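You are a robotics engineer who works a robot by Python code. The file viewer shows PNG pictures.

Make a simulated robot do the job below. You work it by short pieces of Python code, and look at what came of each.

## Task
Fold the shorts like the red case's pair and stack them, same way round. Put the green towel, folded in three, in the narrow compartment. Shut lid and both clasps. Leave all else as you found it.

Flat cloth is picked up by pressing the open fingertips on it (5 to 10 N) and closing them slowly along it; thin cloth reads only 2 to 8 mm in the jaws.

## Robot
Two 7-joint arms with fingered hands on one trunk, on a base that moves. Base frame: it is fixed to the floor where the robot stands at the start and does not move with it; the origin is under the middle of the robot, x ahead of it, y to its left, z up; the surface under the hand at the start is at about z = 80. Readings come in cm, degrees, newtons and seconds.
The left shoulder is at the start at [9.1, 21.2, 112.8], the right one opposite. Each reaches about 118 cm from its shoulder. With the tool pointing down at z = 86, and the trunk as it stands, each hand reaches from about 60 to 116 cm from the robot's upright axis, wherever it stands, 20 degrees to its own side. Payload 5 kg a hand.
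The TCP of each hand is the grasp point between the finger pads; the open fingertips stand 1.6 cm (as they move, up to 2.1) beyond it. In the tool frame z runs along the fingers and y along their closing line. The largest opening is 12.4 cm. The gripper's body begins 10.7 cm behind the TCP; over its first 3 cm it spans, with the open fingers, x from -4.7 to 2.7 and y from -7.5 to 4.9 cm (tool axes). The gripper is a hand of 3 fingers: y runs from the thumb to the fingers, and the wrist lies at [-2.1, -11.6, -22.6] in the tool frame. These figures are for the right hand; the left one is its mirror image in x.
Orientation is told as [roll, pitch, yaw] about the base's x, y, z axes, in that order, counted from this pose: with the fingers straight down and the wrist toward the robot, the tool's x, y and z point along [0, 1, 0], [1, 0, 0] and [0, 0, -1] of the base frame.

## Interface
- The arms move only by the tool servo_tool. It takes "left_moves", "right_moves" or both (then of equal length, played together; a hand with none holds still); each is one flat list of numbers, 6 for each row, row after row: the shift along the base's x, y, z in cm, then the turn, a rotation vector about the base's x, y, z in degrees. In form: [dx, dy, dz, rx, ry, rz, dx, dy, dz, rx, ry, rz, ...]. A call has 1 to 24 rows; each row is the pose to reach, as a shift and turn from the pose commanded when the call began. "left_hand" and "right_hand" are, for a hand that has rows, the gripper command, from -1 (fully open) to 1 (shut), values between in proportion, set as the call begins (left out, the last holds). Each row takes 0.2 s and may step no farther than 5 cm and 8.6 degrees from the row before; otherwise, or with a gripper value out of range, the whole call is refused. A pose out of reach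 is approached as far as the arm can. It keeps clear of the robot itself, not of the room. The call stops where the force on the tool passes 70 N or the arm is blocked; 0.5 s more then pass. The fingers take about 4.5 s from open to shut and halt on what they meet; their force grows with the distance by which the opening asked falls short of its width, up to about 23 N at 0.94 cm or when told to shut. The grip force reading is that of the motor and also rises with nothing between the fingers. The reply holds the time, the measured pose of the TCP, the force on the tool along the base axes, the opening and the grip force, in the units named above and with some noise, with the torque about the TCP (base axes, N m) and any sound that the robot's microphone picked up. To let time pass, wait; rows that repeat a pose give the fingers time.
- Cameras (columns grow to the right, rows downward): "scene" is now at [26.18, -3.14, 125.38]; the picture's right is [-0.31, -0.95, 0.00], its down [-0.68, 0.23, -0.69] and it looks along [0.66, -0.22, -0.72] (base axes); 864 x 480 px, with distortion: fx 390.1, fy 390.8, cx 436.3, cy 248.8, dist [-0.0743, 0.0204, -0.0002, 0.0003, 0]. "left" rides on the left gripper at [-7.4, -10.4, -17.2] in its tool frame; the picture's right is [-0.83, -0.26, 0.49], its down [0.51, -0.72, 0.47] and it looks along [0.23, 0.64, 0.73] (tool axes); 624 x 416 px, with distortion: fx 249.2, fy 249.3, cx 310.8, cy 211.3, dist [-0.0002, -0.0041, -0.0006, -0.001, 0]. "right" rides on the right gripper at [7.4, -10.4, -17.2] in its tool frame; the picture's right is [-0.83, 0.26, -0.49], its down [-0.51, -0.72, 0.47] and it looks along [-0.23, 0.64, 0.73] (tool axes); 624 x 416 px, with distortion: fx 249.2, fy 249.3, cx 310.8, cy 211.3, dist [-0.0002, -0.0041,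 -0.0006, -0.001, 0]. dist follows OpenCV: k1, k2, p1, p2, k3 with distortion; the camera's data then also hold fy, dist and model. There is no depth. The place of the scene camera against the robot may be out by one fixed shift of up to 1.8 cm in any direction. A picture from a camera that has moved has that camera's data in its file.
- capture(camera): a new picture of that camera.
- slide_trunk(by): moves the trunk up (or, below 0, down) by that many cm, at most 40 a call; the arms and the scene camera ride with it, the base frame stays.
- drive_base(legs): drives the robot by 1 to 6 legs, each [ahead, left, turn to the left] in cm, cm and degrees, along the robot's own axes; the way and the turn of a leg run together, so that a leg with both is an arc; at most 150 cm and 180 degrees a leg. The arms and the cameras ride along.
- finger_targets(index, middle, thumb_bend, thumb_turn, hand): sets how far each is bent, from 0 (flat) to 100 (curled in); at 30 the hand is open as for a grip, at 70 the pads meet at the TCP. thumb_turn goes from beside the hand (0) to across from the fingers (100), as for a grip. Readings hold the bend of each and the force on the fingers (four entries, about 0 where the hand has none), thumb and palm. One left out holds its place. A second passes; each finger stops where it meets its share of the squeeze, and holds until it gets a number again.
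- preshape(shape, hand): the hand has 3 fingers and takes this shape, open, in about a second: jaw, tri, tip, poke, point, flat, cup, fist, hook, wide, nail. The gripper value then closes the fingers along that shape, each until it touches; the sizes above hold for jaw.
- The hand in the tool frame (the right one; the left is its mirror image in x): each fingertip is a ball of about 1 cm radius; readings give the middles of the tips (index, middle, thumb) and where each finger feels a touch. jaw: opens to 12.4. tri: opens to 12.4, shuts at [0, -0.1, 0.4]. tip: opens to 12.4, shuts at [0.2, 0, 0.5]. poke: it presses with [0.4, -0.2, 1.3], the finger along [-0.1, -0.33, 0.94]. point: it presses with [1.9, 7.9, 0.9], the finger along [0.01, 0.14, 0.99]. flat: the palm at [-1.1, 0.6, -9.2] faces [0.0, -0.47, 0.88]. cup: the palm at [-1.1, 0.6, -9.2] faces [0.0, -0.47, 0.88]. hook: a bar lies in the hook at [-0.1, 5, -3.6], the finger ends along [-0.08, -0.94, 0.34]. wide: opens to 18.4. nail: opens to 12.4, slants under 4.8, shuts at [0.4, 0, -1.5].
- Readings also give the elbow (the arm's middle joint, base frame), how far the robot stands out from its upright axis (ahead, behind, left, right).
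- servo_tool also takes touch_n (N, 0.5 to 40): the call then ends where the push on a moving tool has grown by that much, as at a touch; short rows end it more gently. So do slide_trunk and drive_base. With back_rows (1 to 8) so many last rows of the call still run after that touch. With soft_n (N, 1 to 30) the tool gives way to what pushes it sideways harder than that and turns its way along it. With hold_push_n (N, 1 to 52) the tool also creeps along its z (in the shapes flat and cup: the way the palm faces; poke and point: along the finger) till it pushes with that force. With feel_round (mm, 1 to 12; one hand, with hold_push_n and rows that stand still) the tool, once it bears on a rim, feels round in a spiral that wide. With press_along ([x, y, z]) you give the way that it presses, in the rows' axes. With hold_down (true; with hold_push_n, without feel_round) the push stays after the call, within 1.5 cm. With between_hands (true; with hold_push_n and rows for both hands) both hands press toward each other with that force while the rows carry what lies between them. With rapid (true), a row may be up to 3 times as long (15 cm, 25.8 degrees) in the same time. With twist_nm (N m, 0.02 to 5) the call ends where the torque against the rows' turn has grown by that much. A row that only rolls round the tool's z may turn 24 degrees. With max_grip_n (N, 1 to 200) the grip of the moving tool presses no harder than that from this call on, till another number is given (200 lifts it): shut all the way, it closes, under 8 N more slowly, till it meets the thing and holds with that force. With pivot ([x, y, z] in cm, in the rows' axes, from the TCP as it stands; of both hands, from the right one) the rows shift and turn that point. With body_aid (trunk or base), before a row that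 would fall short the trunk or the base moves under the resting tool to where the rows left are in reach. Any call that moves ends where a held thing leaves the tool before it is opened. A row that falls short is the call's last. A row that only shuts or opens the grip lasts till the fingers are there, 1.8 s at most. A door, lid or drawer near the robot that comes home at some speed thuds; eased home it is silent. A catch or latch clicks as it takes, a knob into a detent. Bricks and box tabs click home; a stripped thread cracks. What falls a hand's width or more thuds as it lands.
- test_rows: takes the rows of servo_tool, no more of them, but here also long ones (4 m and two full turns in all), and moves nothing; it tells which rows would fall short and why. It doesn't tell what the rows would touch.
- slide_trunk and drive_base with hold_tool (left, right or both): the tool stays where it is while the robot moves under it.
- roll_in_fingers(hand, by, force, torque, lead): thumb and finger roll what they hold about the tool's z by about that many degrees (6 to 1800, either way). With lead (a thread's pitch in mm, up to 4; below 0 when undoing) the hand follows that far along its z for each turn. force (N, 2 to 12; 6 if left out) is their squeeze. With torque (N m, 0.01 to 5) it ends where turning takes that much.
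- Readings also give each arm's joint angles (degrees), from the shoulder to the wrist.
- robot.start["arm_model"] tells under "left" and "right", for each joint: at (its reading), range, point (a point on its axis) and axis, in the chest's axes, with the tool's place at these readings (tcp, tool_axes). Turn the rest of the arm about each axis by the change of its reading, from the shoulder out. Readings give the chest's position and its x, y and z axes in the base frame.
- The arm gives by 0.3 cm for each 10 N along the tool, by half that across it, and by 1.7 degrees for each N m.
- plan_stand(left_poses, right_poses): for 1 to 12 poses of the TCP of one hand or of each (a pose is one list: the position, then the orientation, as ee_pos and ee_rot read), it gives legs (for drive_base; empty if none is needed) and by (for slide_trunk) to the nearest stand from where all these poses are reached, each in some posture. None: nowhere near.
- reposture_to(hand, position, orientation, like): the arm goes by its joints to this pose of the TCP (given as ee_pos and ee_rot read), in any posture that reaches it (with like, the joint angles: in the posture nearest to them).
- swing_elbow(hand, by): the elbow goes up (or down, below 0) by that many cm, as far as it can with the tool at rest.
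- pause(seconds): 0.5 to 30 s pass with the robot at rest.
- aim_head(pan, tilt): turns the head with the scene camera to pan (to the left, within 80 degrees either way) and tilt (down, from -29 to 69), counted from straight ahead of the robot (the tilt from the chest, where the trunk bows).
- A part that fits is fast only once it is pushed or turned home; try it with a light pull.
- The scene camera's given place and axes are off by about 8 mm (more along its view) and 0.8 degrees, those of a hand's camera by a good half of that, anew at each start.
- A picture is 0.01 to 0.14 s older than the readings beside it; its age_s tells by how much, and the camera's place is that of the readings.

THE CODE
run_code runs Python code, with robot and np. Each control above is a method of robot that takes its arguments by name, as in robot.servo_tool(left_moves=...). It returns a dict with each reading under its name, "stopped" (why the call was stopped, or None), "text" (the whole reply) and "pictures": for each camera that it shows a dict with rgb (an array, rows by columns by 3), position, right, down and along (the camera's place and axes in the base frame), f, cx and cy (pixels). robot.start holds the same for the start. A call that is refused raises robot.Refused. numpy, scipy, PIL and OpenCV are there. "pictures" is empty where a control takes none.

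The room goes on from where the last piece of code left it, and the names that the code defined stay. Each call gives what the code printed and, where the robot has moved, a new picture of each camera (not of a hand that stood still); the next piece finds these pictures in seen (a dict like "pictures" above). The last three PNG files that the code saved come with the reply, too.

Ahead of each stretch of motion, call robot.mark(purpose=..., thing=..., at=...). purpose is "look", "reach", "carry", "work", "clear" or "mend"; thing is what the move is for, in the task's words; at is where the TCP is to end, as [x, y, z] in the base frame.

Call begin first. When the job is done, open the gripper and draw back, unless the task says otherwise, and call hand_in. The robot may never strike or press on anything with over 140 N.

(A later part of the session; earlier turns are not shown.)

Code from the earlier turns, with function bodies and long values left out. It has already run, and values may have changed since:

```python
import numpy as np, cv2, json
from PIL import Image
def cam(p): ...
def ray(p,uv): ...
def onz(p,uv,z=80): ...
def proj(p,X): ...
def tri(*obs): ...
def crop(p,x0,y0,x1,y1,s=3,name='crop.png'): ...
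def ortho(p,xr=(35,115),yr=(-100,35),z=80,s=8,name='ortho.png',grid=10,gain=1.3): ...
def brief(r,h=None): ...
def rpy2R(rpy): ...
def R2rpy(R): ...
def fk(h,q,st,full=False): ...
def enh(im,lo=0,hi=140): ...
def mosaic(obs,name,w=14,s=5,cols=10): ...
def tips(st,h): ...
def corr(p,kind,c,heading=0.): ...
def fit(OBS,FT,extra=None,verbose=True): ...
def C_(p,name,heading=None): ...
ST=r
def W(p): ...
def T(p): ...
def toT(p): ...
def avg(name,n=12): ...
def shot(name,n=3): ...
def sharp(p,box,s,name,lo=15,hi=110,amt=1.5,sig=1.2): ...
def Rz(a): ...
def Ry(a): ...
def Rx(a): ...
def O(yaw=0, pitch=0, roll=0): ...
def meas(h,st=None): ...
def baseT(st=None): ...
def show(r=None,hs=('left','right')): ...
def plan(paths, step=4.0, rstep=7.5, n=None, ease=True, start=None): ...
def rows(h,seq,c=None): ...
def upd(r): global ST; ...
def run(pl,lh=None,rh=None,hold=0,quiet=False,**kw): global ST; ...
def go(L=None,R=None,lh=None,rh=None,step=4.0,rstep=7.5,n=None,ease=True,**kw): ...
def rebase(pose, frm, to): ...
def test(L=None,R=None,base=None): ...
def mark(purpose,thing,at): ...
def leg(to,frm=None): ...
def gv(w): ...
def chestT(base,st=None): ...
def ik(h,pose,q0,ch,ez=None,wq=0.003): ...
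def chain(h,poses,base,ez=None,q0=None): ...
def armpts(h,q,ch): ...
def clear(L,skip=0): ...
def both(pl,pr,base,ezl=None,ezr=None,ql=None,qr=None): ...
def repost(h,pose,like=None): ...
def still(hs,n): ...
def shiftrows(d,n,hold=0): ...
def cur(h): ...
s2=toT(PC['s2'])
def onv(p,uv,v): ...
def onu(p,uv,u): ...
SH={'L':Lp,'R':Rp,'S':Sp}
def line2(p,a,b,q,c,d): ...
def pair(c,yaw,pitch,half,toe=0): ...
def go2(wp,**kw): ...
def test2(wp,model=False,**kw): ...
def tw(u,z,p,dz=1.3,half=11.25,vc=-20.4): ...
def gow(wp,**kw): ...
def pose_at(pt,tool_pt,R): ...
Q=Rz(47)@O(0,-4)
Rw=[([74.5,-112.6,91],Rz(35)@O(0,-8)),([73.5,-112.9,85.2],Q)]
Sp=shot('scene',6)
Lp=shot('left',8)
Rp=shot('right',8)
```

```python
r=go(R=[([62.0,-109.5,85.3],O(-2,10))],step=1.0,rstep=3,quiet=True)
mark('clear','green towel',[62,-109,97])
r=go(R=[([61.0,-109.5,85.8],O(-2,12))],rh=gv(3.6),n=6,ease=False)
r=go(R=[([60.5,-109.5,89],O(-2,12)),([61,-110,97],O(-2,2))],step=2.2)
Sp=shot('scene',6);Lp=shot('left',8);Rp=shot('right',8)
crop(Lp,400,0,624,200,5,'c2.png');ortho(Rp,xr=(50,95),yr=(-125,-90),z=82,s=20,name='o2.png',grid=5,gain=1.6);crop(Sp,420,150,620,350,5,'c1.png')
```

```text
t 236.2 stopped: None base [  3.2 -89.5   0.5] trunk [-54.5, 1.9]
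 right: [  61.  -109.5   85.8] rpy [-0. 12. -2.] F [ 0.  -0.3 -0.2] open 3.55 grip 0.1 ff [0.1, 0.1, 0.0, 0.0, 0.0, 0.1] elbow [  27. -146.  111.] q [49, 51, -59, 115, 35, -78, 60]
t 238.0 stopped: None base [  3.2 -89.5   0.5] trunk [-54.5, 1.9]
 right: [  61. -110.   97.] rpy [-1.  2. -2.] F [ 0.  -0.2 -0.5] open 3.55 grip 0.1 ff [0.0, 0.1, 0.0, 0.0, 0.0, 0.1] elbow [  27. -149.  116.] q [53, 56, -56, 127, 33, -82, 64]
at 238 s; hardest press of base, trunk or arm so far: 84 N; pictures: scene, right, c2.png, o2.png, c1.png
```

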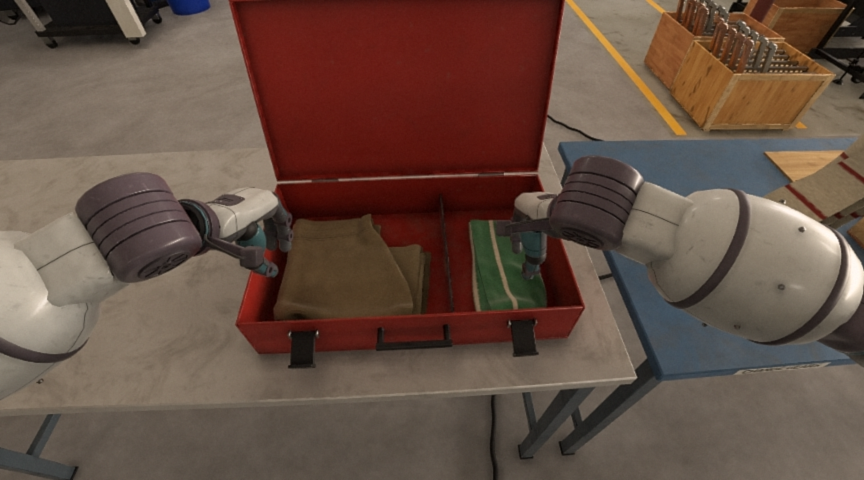

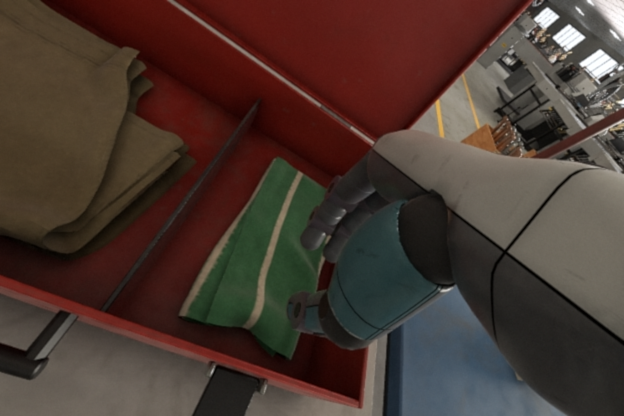

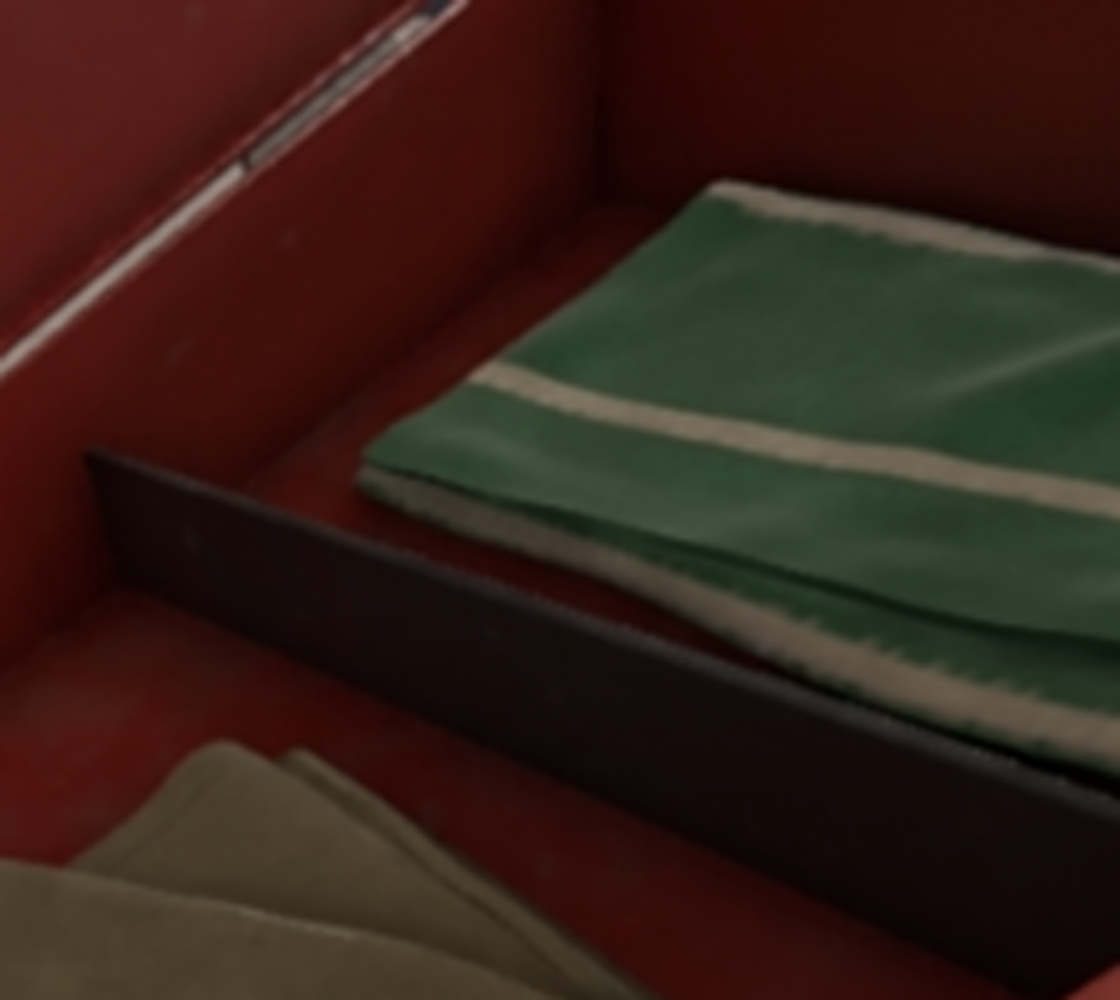

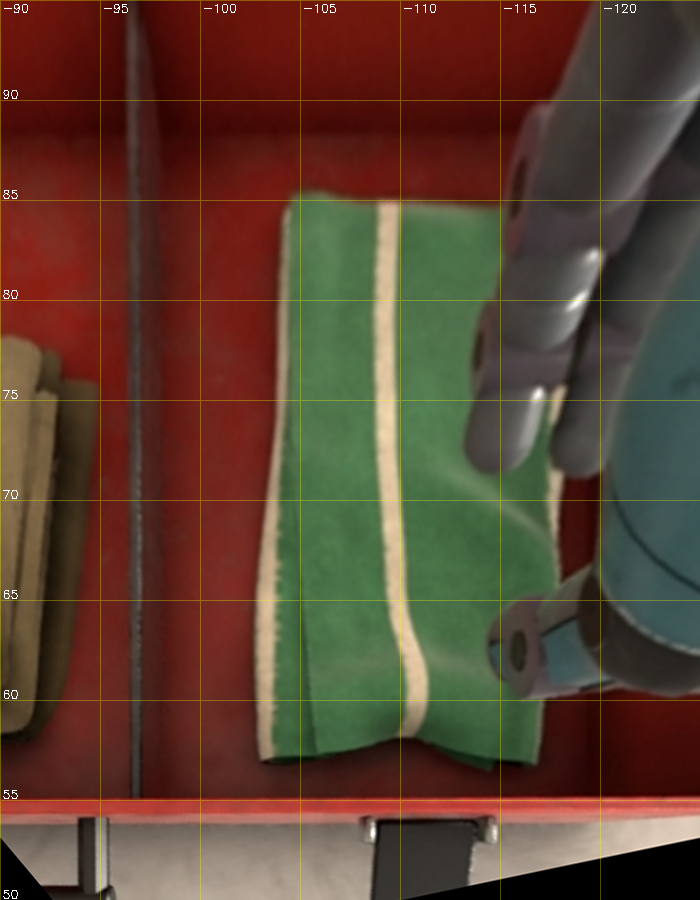

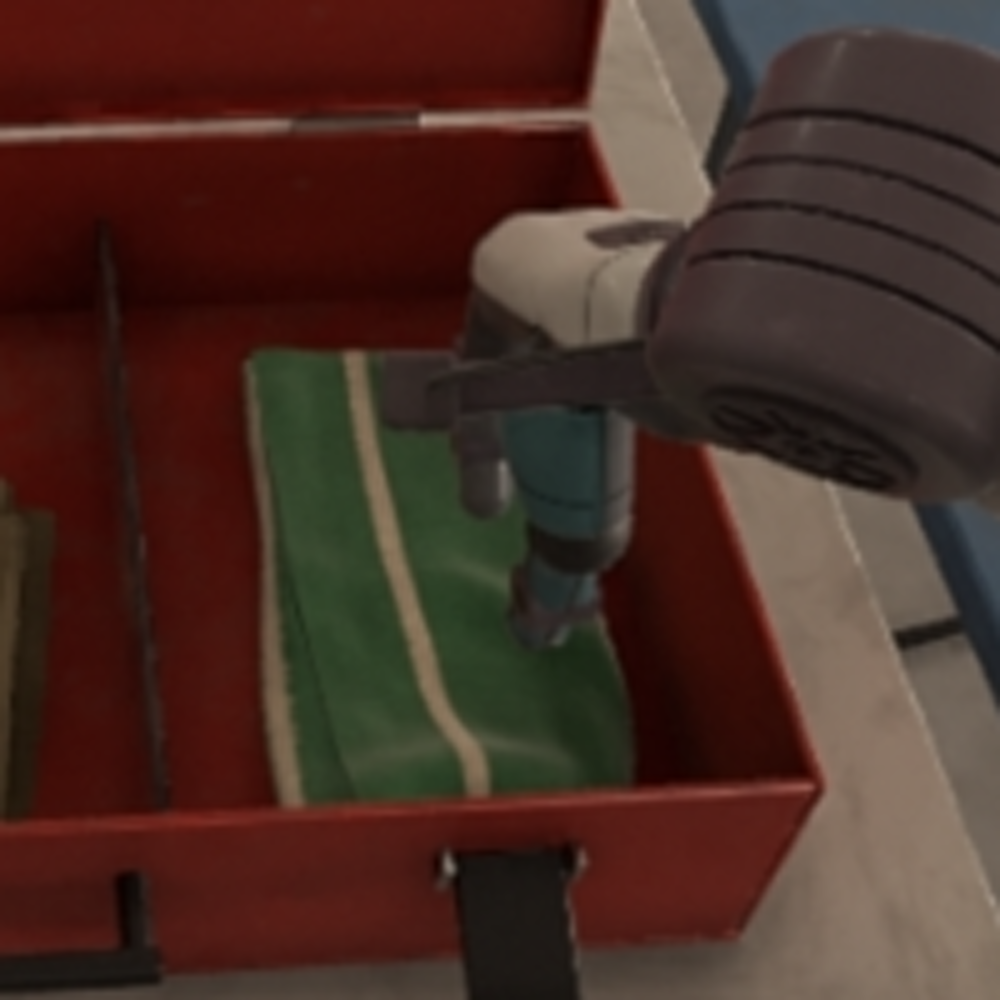

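```python
Sp=shot('scene',16);Lp=shot('left',16);Rp=shot('right',16)
def z2(p,box,s,hi=120):
    x0,y0,x1,y1=box;im=p.get('f32',p['rgb'].astype('f4'));im=im+0.8*(im-cv2.GaussianBlur(im,(0,0),1.2))
    return enh(cv2.resize(im[y0:y1,x0:x1],None,fx=s,fy=s,interpolation=cv2.INTER_LANCZOS4),0,hi)
Image.fromarray(np.hstack([z2(Sp,(275,315,335,380),10),z2(Sp,(495,305,555,370),10)])).save('c1.png')
Image.fromarray(np.hstack([z2(SH['L'],(385,250,505,365),6,170),z2(SH['R'],(0,165,120,280),6,170)])).save('c2.png')
Image.fromarray(np.hstack([z2(s2,(385,295,455,365),9),z2(s2,(635,240,705,310),9)])).save('c3.png')
```

```text
at 238 s; hardest press of base, trunk or arm so far: 84 N; pictures: c1.png, c2.png, c3.png
```

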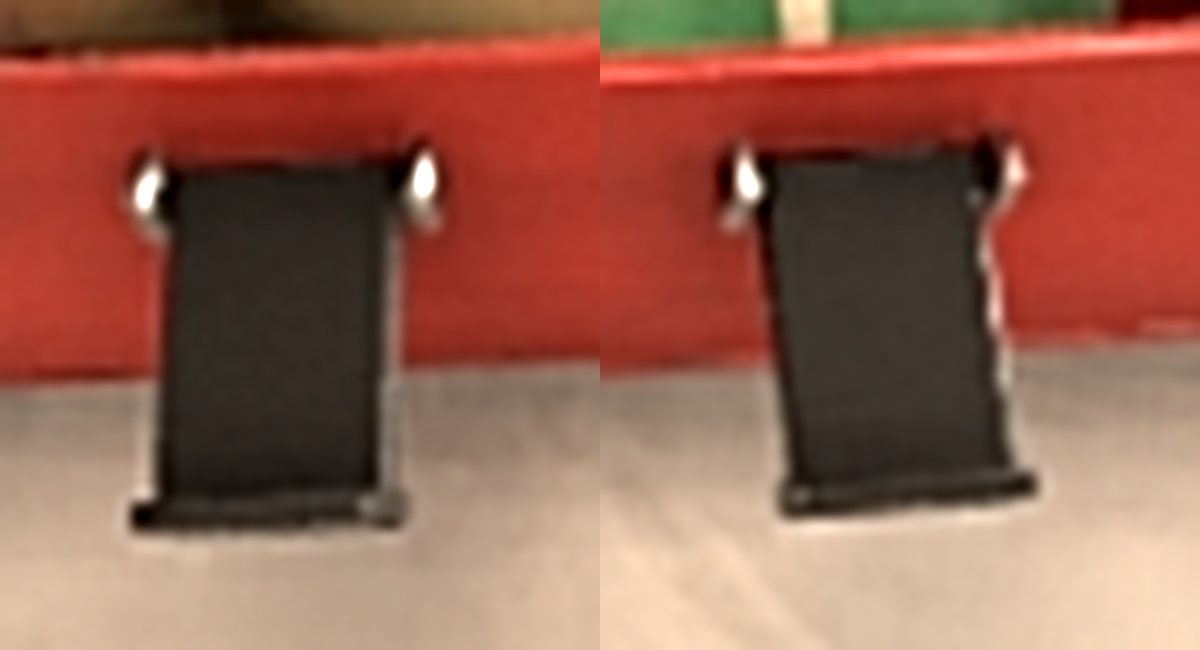

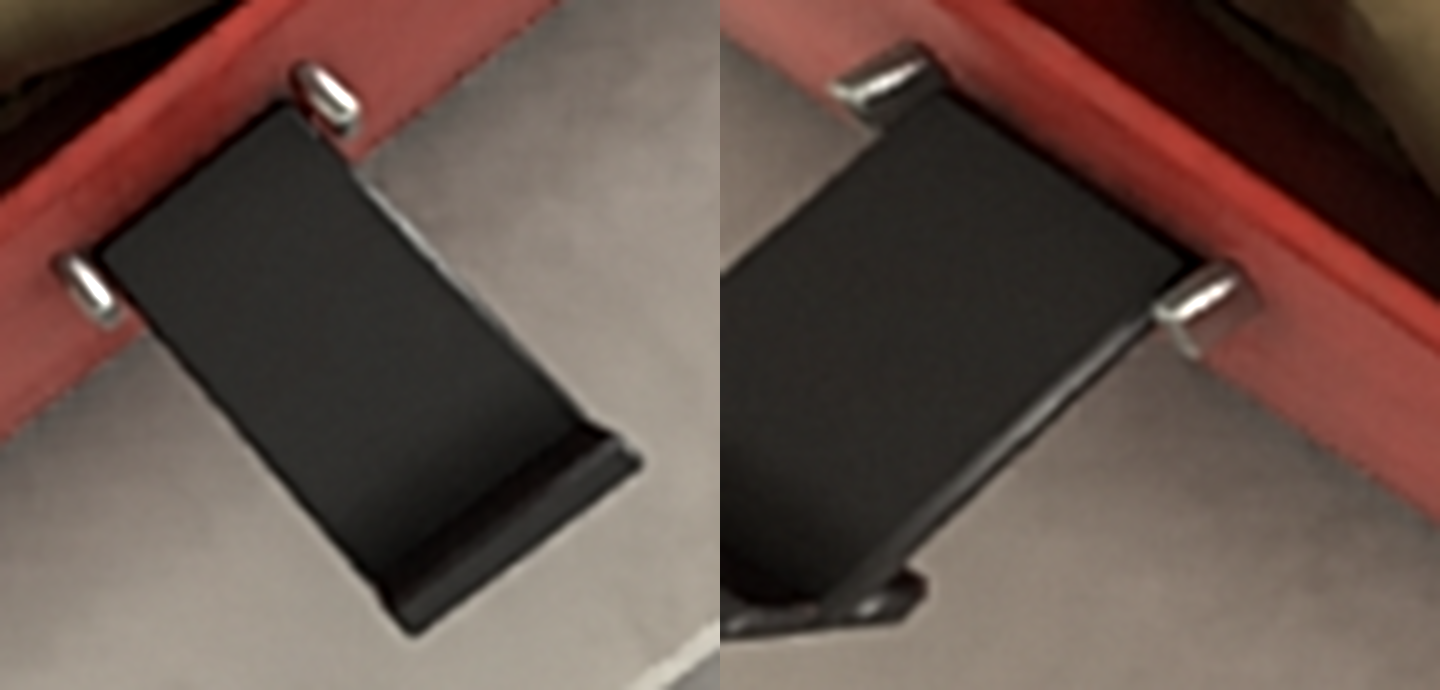

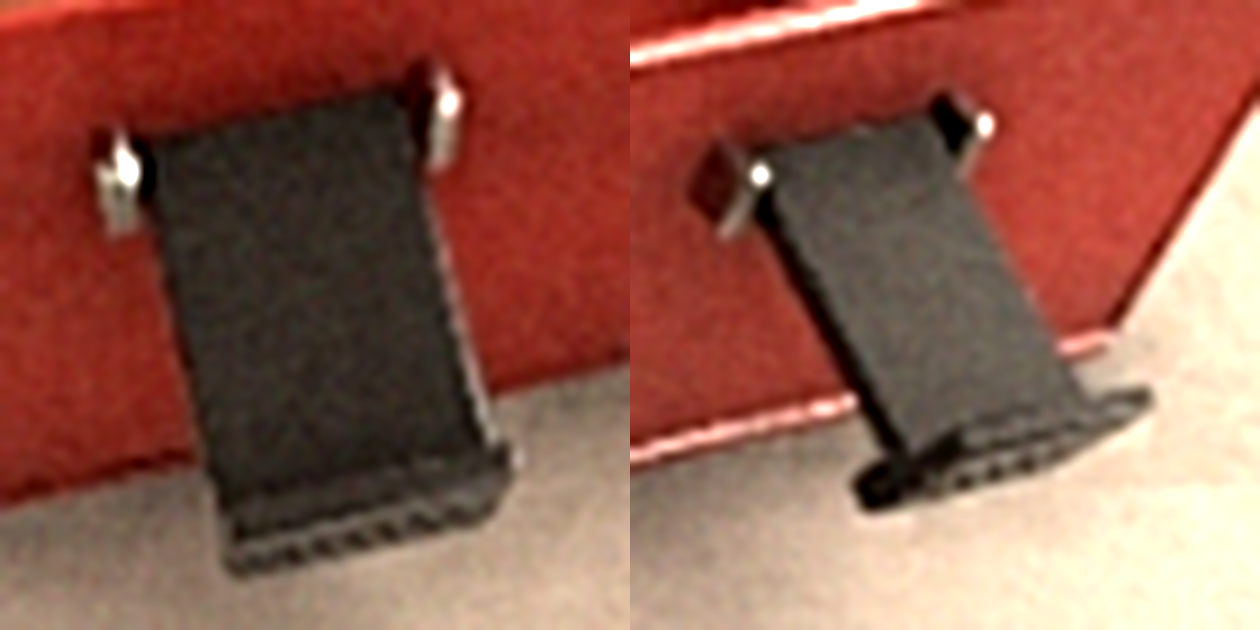

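```python
L5,R5,S5=SH['L'],SH['R'],SH['S']
print('Lclasp bracket l',tri((Sp,(289.7,334)),(L5,(400,298)),(R5,(27,180)),(s2,(399,313.5))))
print('Lclasp bracket r',tri((Sp,(317.3,332.7)),(L5,(439.5,266)),(R5,(79,214)),(s2,(435,306.5))))
print('Lclasp lip l',tri((Sp,(288.5,367)),(L5,(454,355.5)),(s2,(410.5,354))))
print('Lclasp lip r',tri((Sp,(312,366)),(L5,(492,327)),(s2,(440,347))))
print('Rclasp bracket l',tri((Sp,(509.7,323)),(s2,(649.5,259.5)),(Rp,(211,370))))
print('Rclasp bracket r',tri((Sp,(536,322)),(s2,(674.5,254)),(Rp,(263,387))))
print('Rclasp lip r',tri((Sp,(538.5,353.5)),(s2,(692.5,284.5))))
print('Rclasp tab l',tri((Sp,(513.5,355.5)),(s2,(661.5,294.5))))
print('handle',tri((Sp,(378,348)),(s2,(514,310)),(R5,(157,321))),tri((Sp,(451,344)),(s2,(597,292)),(R5,(283,398))))
print('lid TL',tri((Lp,(65,9)),(Sp,(230,0))),onv(Lp,(65,9),-60.8),onv(Lp,(72,8),-60.8))
crop(Lp,40,0,320,190,4,'c1.png')
print(L5['position'],Sp['position'])
```

```text
Lclasp bracket l (array([ 52.93, -69.34,  88.84]), array([0.03, 0.12, 0.17, 0.2 ]))
Lclasp bracket r (array([ 52.97, -74.02,  88.83]), array([0.06, 0.13, 0.33, 0.33]))
Lclasp lip l (array([ 47.21, -69.7 ,  87.92]), array([0.13, 0.1 , 0.03]))
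Lclasp lip r (array([ 47.27, -73.5 ,  87.78]), array([0.17, 0.14, 0.11]))
Rclasp bracket l (array([  52.96, -107.48,   88.87]), array([0.03, 0.4 , 0.4 ]))
Rclasp bracket r (array([  52.96, -112.23,   88.75]), array([0.06, 0.41, 0.41]))
Rclasp lip r (array([  47.24, -111.53,   88.02]), array([0.07, 0.07]))
Rclasp tab l (array([  48.15, -107.73,   85.95]), array([0.01, 0.01]))
handle (array([ 50.09, -84.31,  87.92]), array([0.19, 0.09, 0.26])) (array([ 50.3 , -97.11,  87.51]), array([0.17, 0.26, 0.21]))
lid TL (array([ 98.  , -60.66, 126.45]), array([0.03, 0.03])) [ 97.6 -60.8 126.4] [100.5 -60.8 126.5]
[ 47.54039395 -70.28353497 114.24468502] [ 20.25296264 -91.83807125 149.20451587]
at 238 s; hardest press of base, trunk or arm so far: 84 N; pictures: c1.png
```

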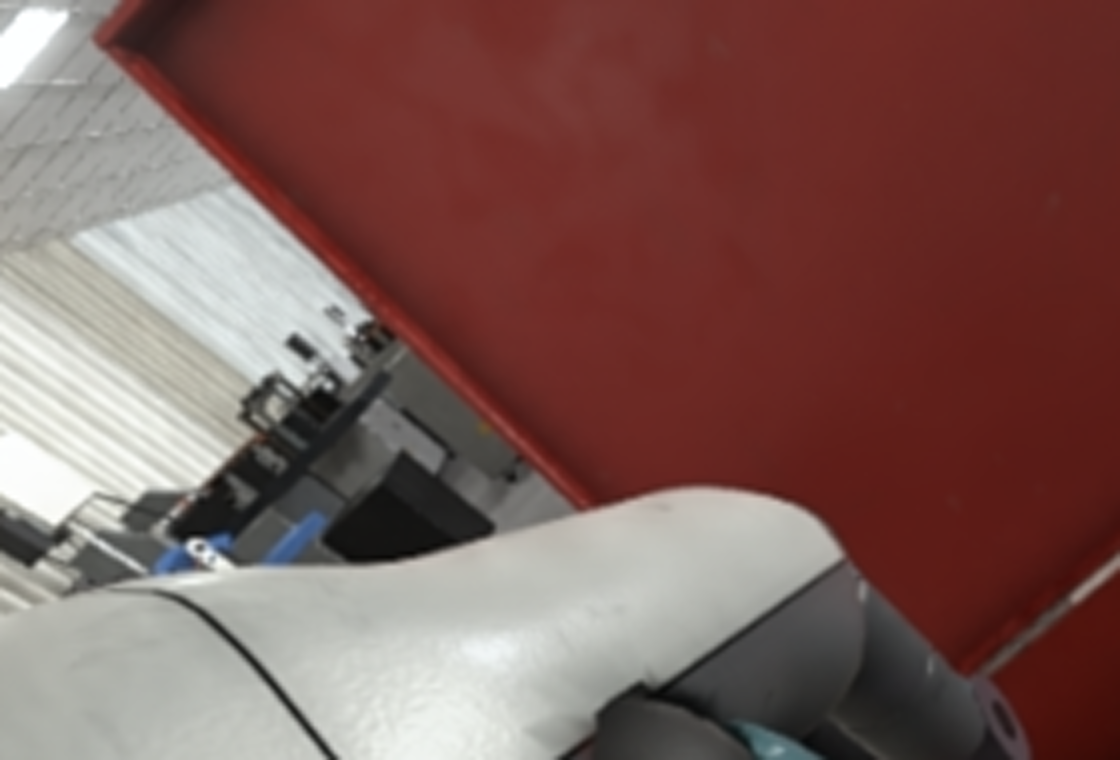

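```python
HG=np.array([89.7,91.5])
def lidpt(th,r,n,v):
    t=np.radians(th);p=HG+r*np.array([-np.cos(t),np.sin(t)])+n*np.array([np.sin(t),np.cos(t)]);return np.array([p[0],v,p[1]])
THB=np.array([0,-3.35,0.4]);VL=-100.5
def lidpose(th,pitch,r=32.2,n=-1.7): return pose_at(lidpt(th,r,n,VL),THB,O(0,pitch))
arc=[(103.3,-2,32,-2.3),(95,-8,32,-2.0),(80,-20,32,-1.6),(60,-34,32.2,-1.4),(40,-45,32.3,-1.4),(20,-53,32.4,-1.4),(9,-56,32.4,-1.4)]
Rarc=[lidpose(*a) for a in arc]
for p,Q_ in Rarc: print(p.round(1),end=' ')
THO=np.array([0,-7.2,0.2])
def thumbpose(u,v,z,p,tp=THO): return pose_at([u,v,z],tp,O(0,p))
for b in [None,(-5,-90.5,0),(-9,-90.5,0)]:
    print('\nbase',b)
    Rw=[([84,VL,128],O(0,-10)),([97.5,VL,131],O(0,-2))]+Rarc+[thumbpose(50,VL,92.3,-56,THB),thumbpose(45,-109.8,84.4,-60),thumbpose(49,-109.8,84.4,-60),thumbpose(51.5,-109.8,92,-60)]
    Lw=[thumbpose(44,-68,90,-45)]*(len(Rw)-3)+[thumbpose(45,-71.7,84.4,-60),thumbpose(49,-71.7,84.4,-60),thumbpose(51.5,-71.7,92,-60)]
    test(L=Lw,R=Rw,base=b)
both(Lw[-6:],Rw[-6:],(-7,-90.5,0))
```

```text
[  98.2 -100.5  123.7] [  93.8 -100.5  124.4] [  85.6 -100.5  124.3] [  74.9 -100.5  120.9] [  66.1 -100.5  113.8] [  60.5 -100.5  104.2] [  59.  -100.5   98.2] 
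base None
every row is in reach

base (-5, -90.5, 0)
every row is in reach

base (-9, -90.5, 0)
right hand would fall short: row 2, 3 (row 2: the arm is stretched; short by 1.5 cm and 1.0 degrees; another posture of the arm reaches the last pose; with body_aid the robot looks for a place from which the rows are in reach)
 err 0.0 0.0 gap 15.8 L [ 20  61 -52 131 -43 -60  93] [  1. -29. 111.] R [ 46  44 -66 124 -39 -69  85] [  17. -143.  107.] {'table': 22.9, 'case': 3.5, 'lid': 25.0, 'slab': 72.2}
 err 0.0 0.0 gap 14.1 L [ 20  61 -52 131 -43 -60  93] [  1. -29. 111.] R [ 42  44 -69 119 -51 -68  93] [  15. -143.  105.] {'table': 16.7, 'case': 3.5, 'lid': 26.5, 'slab': 72.2}
 err 0.0 0.0 gap 12.2 L [ 20  61 -52 131 -43 -60  93] [  1. -29. 111.] R [ 36  46 -72 124 -58 -72  95] [  11. -144.  104.] {'table': 18.8, 'case': 1.9, 'lid': 34.0, 'slab': 72.2}
 err 0.0 0.0 gap 17.3 L [ 18  52 -58 120 -73 -63 108] [  0. -34. 105.] R [ 31  56 -74 120 -70 -72 111] [   6. -149.  108.] {'table': 17.5, 'case': 2.7, 'lid': 37.1, 'slab': 76.6}
 err 0.0 0.0 gap 17.3 L [ 21  50 -57 117 -71 -60 108] [  3. -35. 104.] R [ 34  54 -73 117 -68 -69 112] [   8. -149.  108.] {'table': 14.1, 'case': -1.3, 'lid': 33.1, 'slab': 77.4}
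 err 0.0 0.0 gap 17.3 L [ 26  53 -55 123 -61 -60 100] [  5. -33. 106.] R [ 38  56 -70 123 -59 -67 105] [   9. -150.  110.] {'table': 17.6, 'case': 4.4, 'lid': 30.6, 'slab': 75.8}
at 238 s; hardest press of base, trunk or arm so far: 84 N; pictures: scene
```

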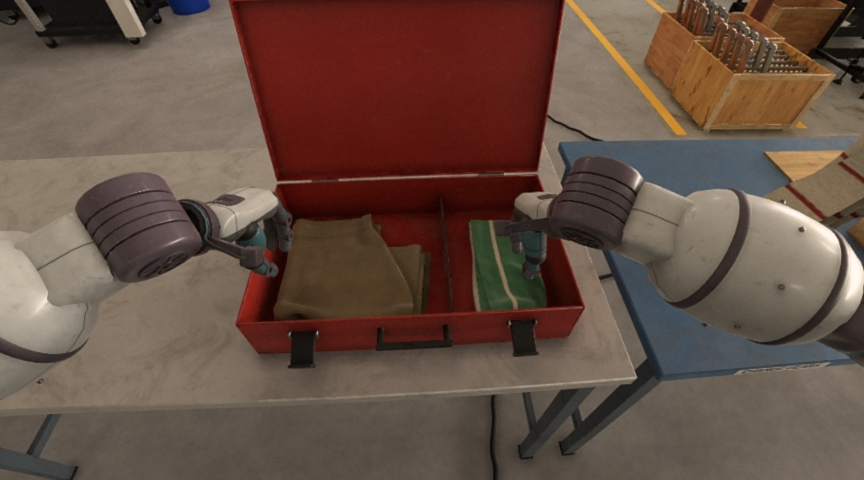

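```python
Rw=[([72,-105,113],O(0,-8)),([87,VL,128],O(0,-8)),([96.5,VL,131.3],O(0,-3)),([98.6,VL,128.5],O(0,-2)),Rarc[0]]
Lw=[([53,-67,100],O(-6,-20)),([48,-65,97],O(-2,-36)),([46.3,-64.3,94.5],O(0,-43)),([46,-64,93.6],O(0,-45)),([46,-64,93.2],O(0,-45))]
test(L=Lw,R=Rw)
mark('reach','lid',Rarc[0][0])
r=go(L=Lw[:4],R=Rw[:4],rh=gv(4.7),step=3.6)
print(T(tips(ST,'right')).round(1).tolist())
Rp=shot('right',4);Sp=shot('scene',4)
print(proj(Rp,[[98,-90,126.5],[98,-80,126.5],[99.9,-90,126.05],[99.9,-80,126.05],[98,-60.8,126.5]]).round())
```

```text
left hand would fall short: row 2, 3 (row 2: joint 4 at its end (1 is at the shoulder); short by 6.2 cm and 16.0 degrees; another posture of the arm reaches the last pose; with body_aid the robot looks for a place from which the rows are in reach)
t 240.0 stopped: None base [  3.2 -89.5   0.5] trunk [-54.5, 1.9]
 left: [ 53. -67. 100.] rpy [  2. -20.  -6.] F [-0.3 -0.1  0.8] open 2.76 grip 0.0 ff [0.0, 0.1, 0.0, 0.0, 0.1, 0.0] elbow [ 13. -25. 118.] q [28, 69, -46, 144, 4, -66, 69]
 right: [  73.6 -104.3  115.1] rpy [ 0. -8.  0.] F [-0.2  0.4  0. ] open 4.41 grip 0.1 ff [0.1, 0.1, 0.0, 0.0, 0.0, 0.0] elbow [  38. -142.  119.] q [70, 44, -52, 118, 37, -89, 56]
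[[77.0, -103.4, 115.0], [77.0, -105.9, 115.1], [70.3, -104.4, 114.2]]
[[ 296.  -22.]
 [ 210.  -92.]
 [ 298.  -17.]
 [ 218.  -82.]
 [  26. -220.]]
at 240 s; hardest press of base, trunk or arm so far: 84 N; pictures: scene, right, left
```

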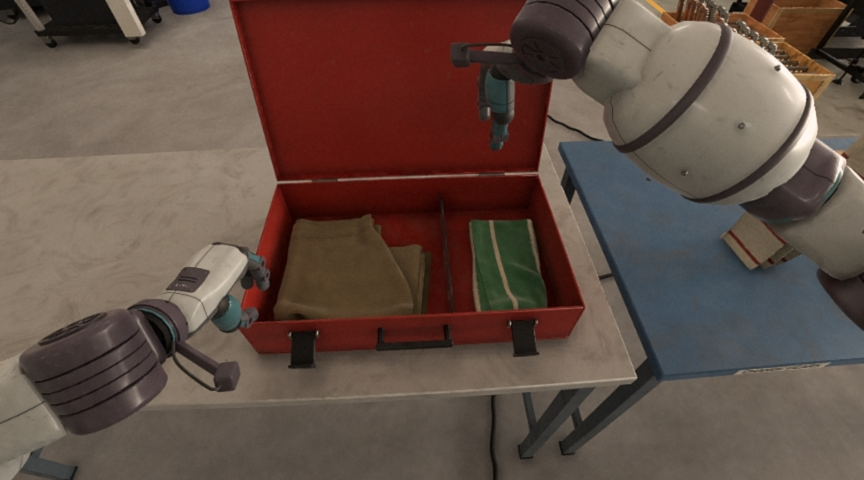

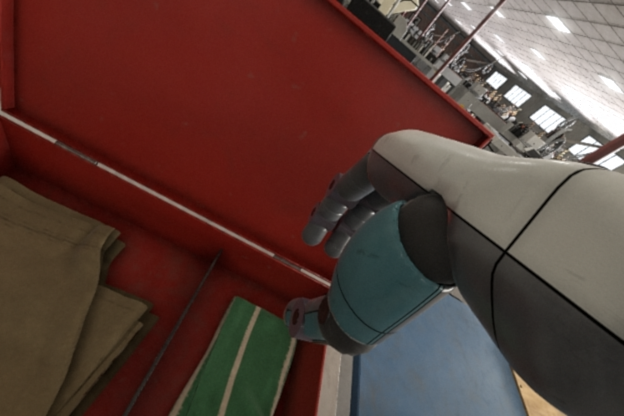

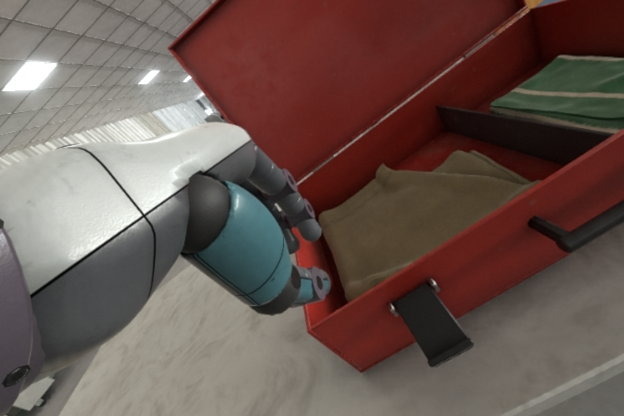

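```python
Sp=shot('scene',10);ortho(Sp,xr=(48,95),yr=(-125,-56),z=82.5,s=16,name='o1.png',grid=5,gain=1.9)
mark('reach','lid',Rarc[0][0])
r=upd(robot.drive_base(legs=[leg((-4,-90.3,0))]));show(r)
Rw=[([84,VL,127.5],O(0,-8)),([96,VL,131.3],O(0,-3)),([98.6,VL,128.8],O(0,-2))]
test(R=Rw+Rarc)
r=go(R=Rw,step=3.6)
print(T(tips(ST,'right')).round(1).tolist())
Rp=shot('right',4)
im=Rp['rgb'].copy()
for P in ([98,126.5],[99.95,126.05]):
    for v in np.arange(-100,-60,4): cv2.circle(im,tuple(int(x) for x in proj(Rp,[P[0],v,P[1]])[0].round()),1,(0,255,255),-1)
Image.fromarray(cv2.resize(im,None,fx=2,fy=2)).save('c1.png')
```

```text
t 241.7 stopped: None base [ -4.1 -90.5   0.1] trunk [-54.4, 1.9]
 left: [ 46.2 -68.2  99.8] rpy [  2. -20.  -7.] F [-0.2 -0.  -0.3] open 2.76 grip 0.1 ff [0.0, 0.0, 0.0, 0.0, 0.1, 0.0] elbow [  6. -26. 118.] q [28, 68, -46, 144, 4, -66, 69]
 right: [  66.4 -105.7  115. ] rpy [ 0. -8. -0.] F [ 0.6 -0.1 -0.6] open 4.42 grip 0.1 ff [0.1, 0.1, 0.1, 0.1, 0.1, 0.0] elbow [  30. -143.  119.] q [70, 44, -52, 118, 37, -89, 56]
every row is in reach
t 244.7 stopped: None base [ -4.1 -90.6   0.1] trunk [-54.4, 1.9]
 right: [  98.5 -100.5  128.9] rpy [ 0. -2. -0.] F [ 0.1 -0.5 -0.2] open 4.42 grip 0.1 ff [0.1, 0.0, 0.0, 0.0, 0.1, 0.0] elbow [  46. -115.  138.] q [101, 8, -52, 35, 44, -74, 21]
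[[101.8, -99.5, 128.5], [101.8, -102.0, 128.6], [95.1, -100.5, 128.4]]
at 245 s; hardest press of base, trunk or arm so far: 84 N; pictures: scene, right, left, o1.png, c1.png
```

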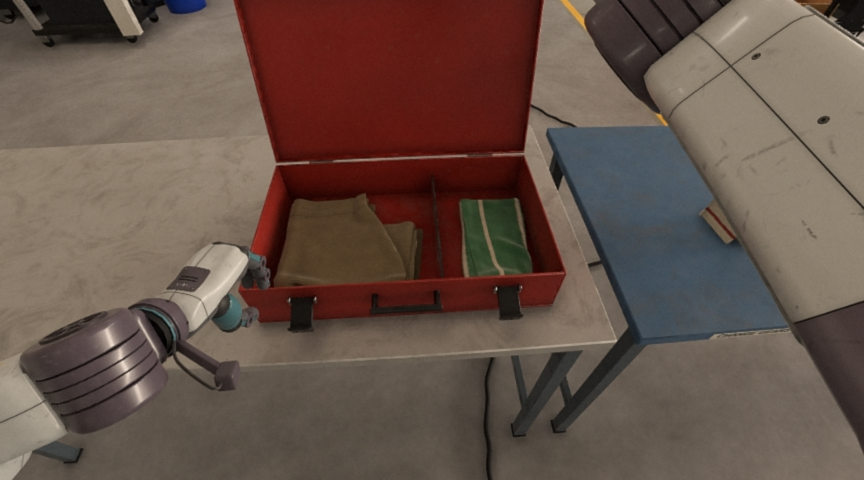

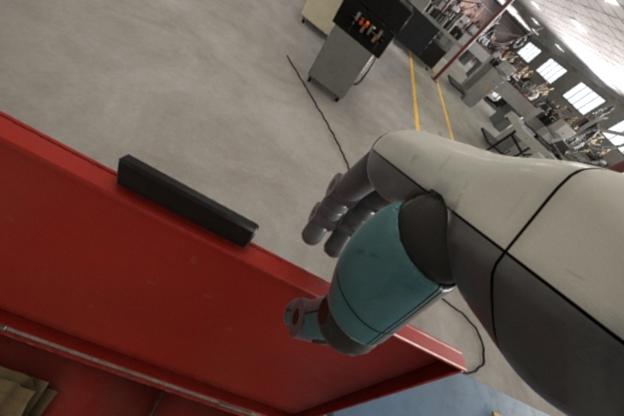

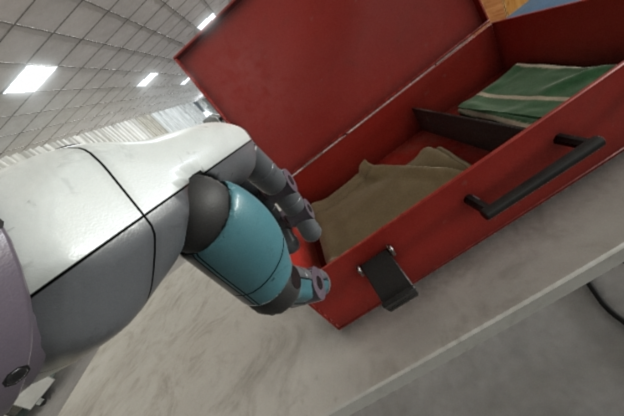

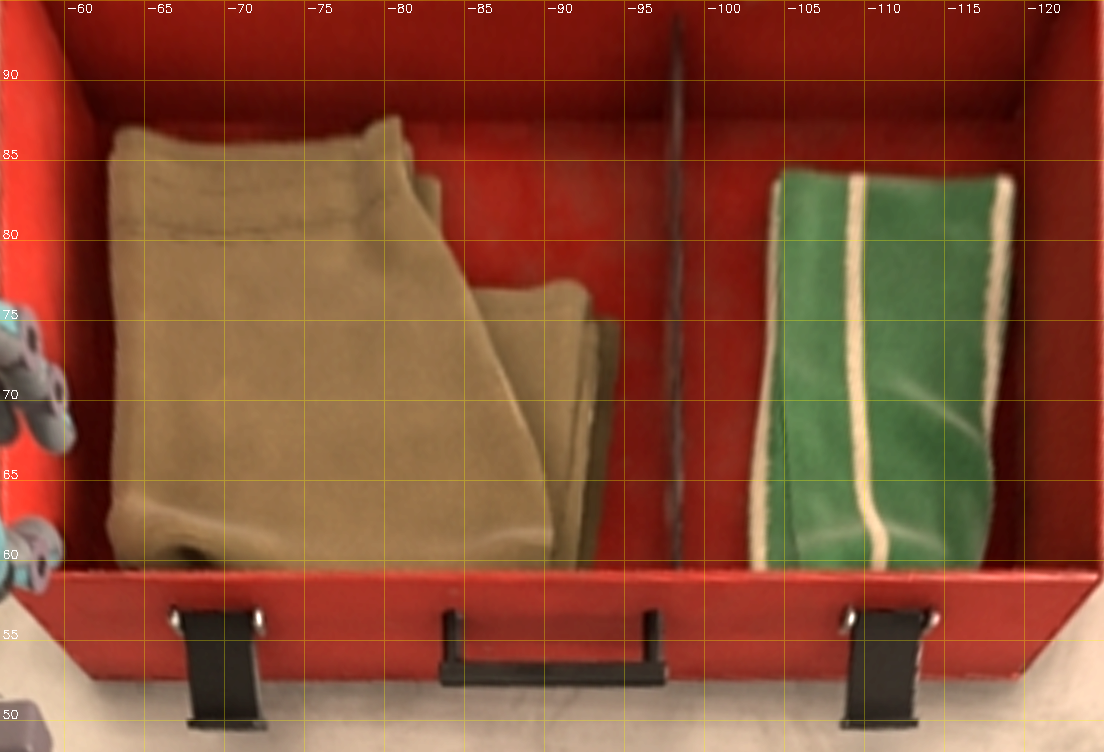

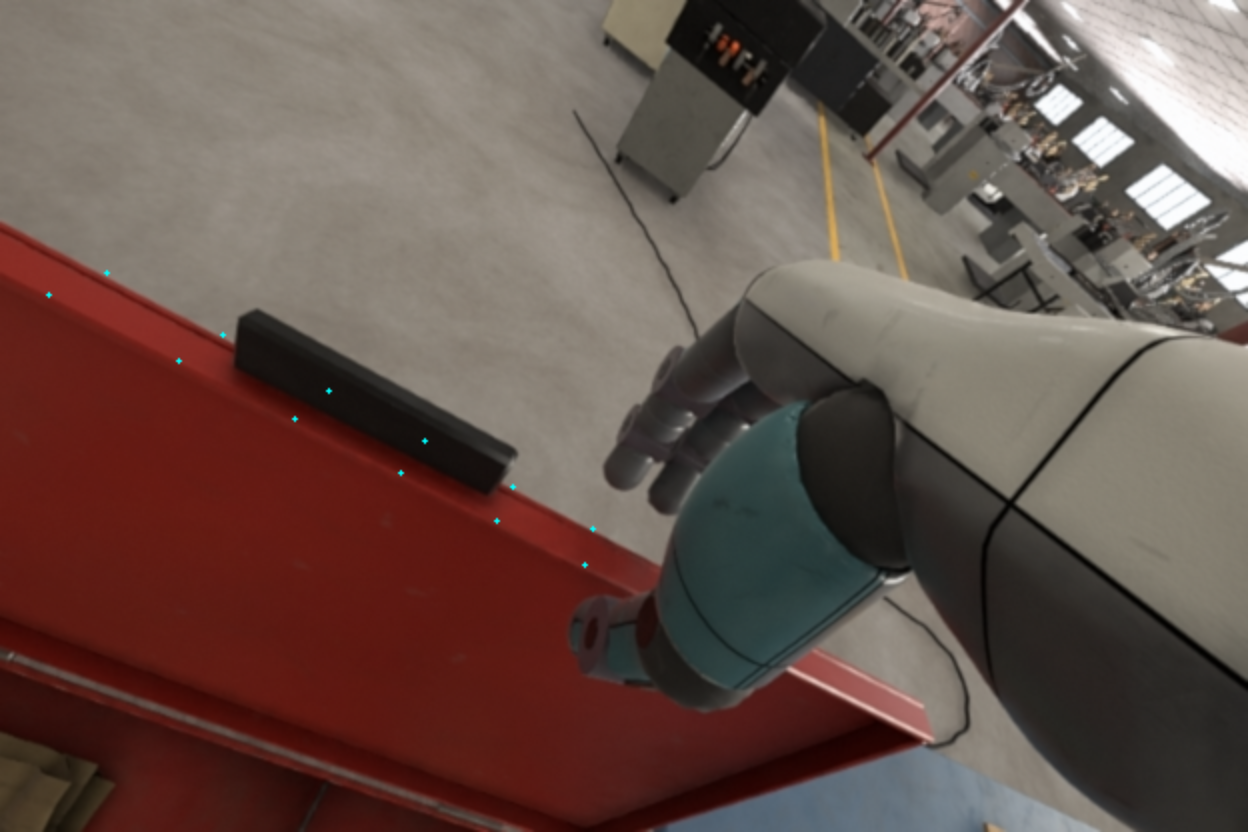

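```python
VL=-90.8
print(onv(Rp,(118,182),-85.6),onv(Rp,(120,159),-85.6),onv(Rp,(128,154),-85.6),onv(Rp,(243,247),-95.7),onv(Rp,(255,230),-95.7))
arc=[(103.3,-2,32.6,-2.1),(95,-8,32.4,-2.0),(80,-20,32.2,-1.6),(60,-34,32.2,-1.4),(40,-45,32.3,-1.4),(20,-53,32.4,-1.4),(9,-56,32.4,-1.4)]
Rarc=[lidpose(*a) for a in arc]
Rw=[([98.9,-96.5,126.2],O(0,-2))]+Rarc[:3]
test(R=Rw+Rarc[3:])
mark('work','lid',Rarc[-1][0])
r=go(R=Rw,step=1.6,rstep=4)
print(T(tips(ST,'right')).round(1).tolist())
Lp=shot('left',4)
```

```text
[ 98.5 -85.6 127.1] [ 98.8 -85.6 129.3] [ 99.5 -85.6 129.2] [102.1 -95.7 120.4] [102.6 -95.7 123.7]
every row is in reach
t 248.4 stopped: None base [ -4.1 -90.6   0.1] trunk [-54.4, 1.9]
 right: [ 85.6 -90.8 124.4] rpy [  0. -20.   0.] F [ 0.1 -0.5  0.1] open 4.62 grip 0.1 ff [0.1, 0.1, 0.0, 0.1, 0.1, 0.0] elbow [  43. -126.  125.] q [85, 21, -59, 87, 25, -79, 52]
[[88.9, -89.8, 125.0], [88.8, -92.3, 125.1], [82.4, -90.7, 122.8]]
at 248 s; hardest press of base, trunk or arm so far: 84 N; pictures: scene, right
```

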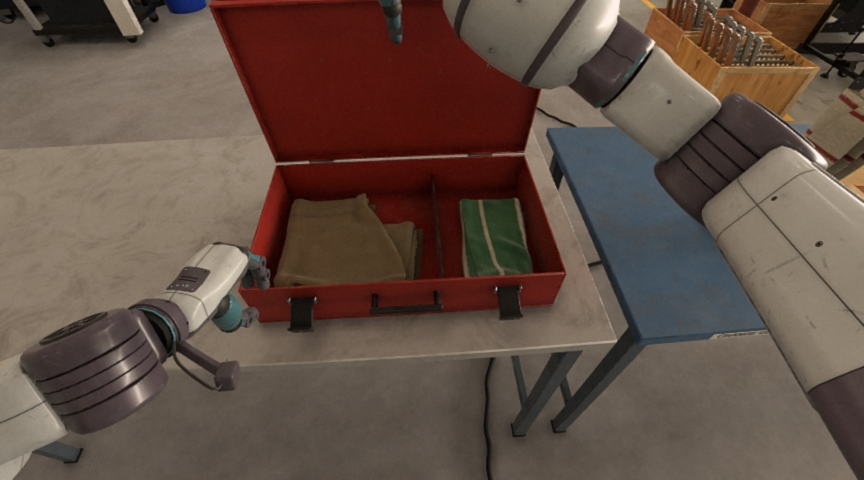

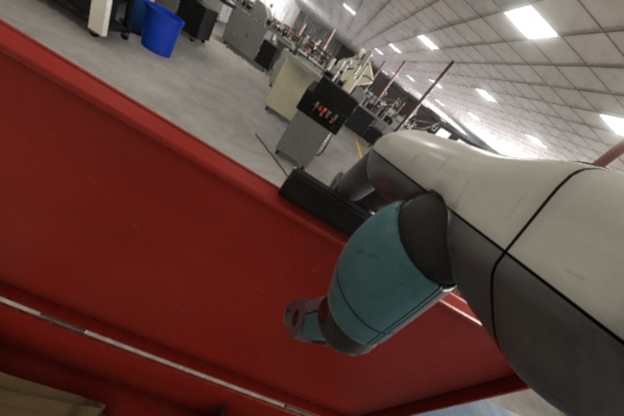

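```python
r=go(R=Rarc[3:],step=2.0,rstep=4,hold=2)
print(T(tips(ST,'right')).round(1).tolist())
Lp=shot('left',6);Rp=shot('right',4)
crop(Lp,380,0,624,240,4,'c1.png')
```

```text
t 253.4 stopped: None base [ -4.1 -90.6   0.1] trunk [-54.4, 1.9]
 right: [ 58.9 -90.8  98.2] rpy [  0. -56.  -0.] F [-2.8 -0.8 -3.3] open 4.67 grip 0.1 ff [0.0, 0.1, 0.1, 0.0, 4.5, 0.0] elbow [  25. -136.  104.] q [51, 35, -83, 118, -50, -81, 92]
[[61.2, -89.9, 100.7], [61.1, -92.3, 100.7], [57.4, -90.9, 95.2]]
at 253 s; hardest press of base, trunk or arm so far: 84 N; pictures: scene, right, c1.png
```

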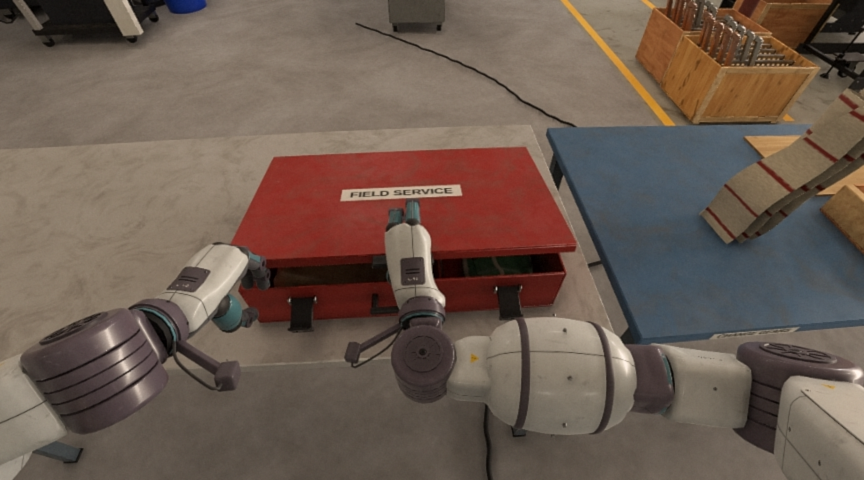

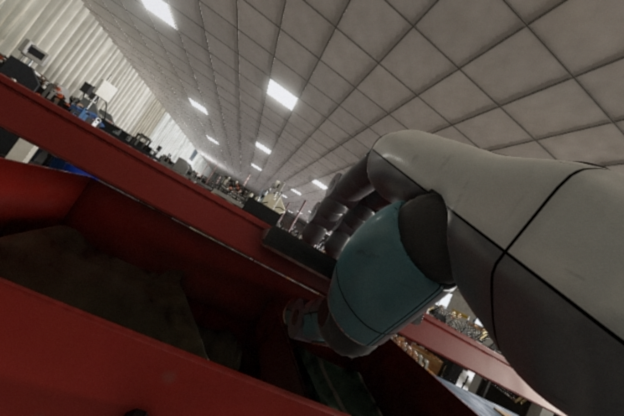

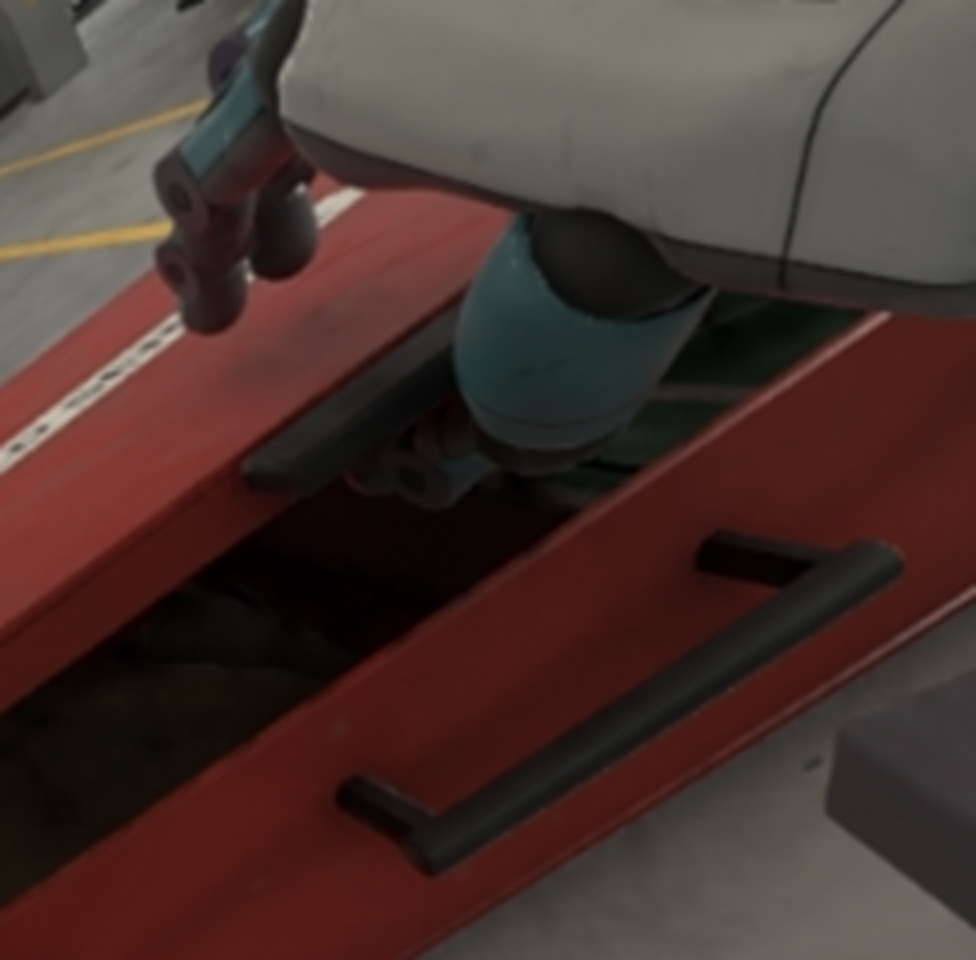

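```python
THc=np.array(ST['right_fingertips'][2])
mark('work','lid',[53.8,-90.8,94])
r=go(R=[thumbpose(54.6,VL,94.4,-56,THc),thumbpose(52.5,VL,93.6,-56,THc),thumbpose(52.25,VL,92.4,-56,THc),thumbpose(52.2,VL,90.9,-56,THc)],step=0.6,hold=2)
print(T(tips(ST,'right')).round(1).tolist())
Lp=shot('left',6);Rp=shot('right',4)
crop(Lp,340,40,624,320,4,'c1.png')
```

```text
t 257.0 stopped: None base [ -4.1 -90.6   0.1] trunk [-54.4, 1.9]
 right: [ 53.9 -90.8  93.8] rpy [  0. -56.  -0.] F [ 0.  -0.1 -0.3] open 4.63 grip 0.1 ff [0.0, 0.1, 0.1, 0.0, 0.0, 0.1] elbow [  22. -136.  102.] q [46, 35, -86, 119, -56, -84, 94]
[[56.2, -89.8, 96.3], [56.1, -92.3, 96.3], [52.3, -90.8, 90.9]]
at 257 s; hardest press of base, trunk or arm so far: 84 N; pictures: scene, right, c1.png
```

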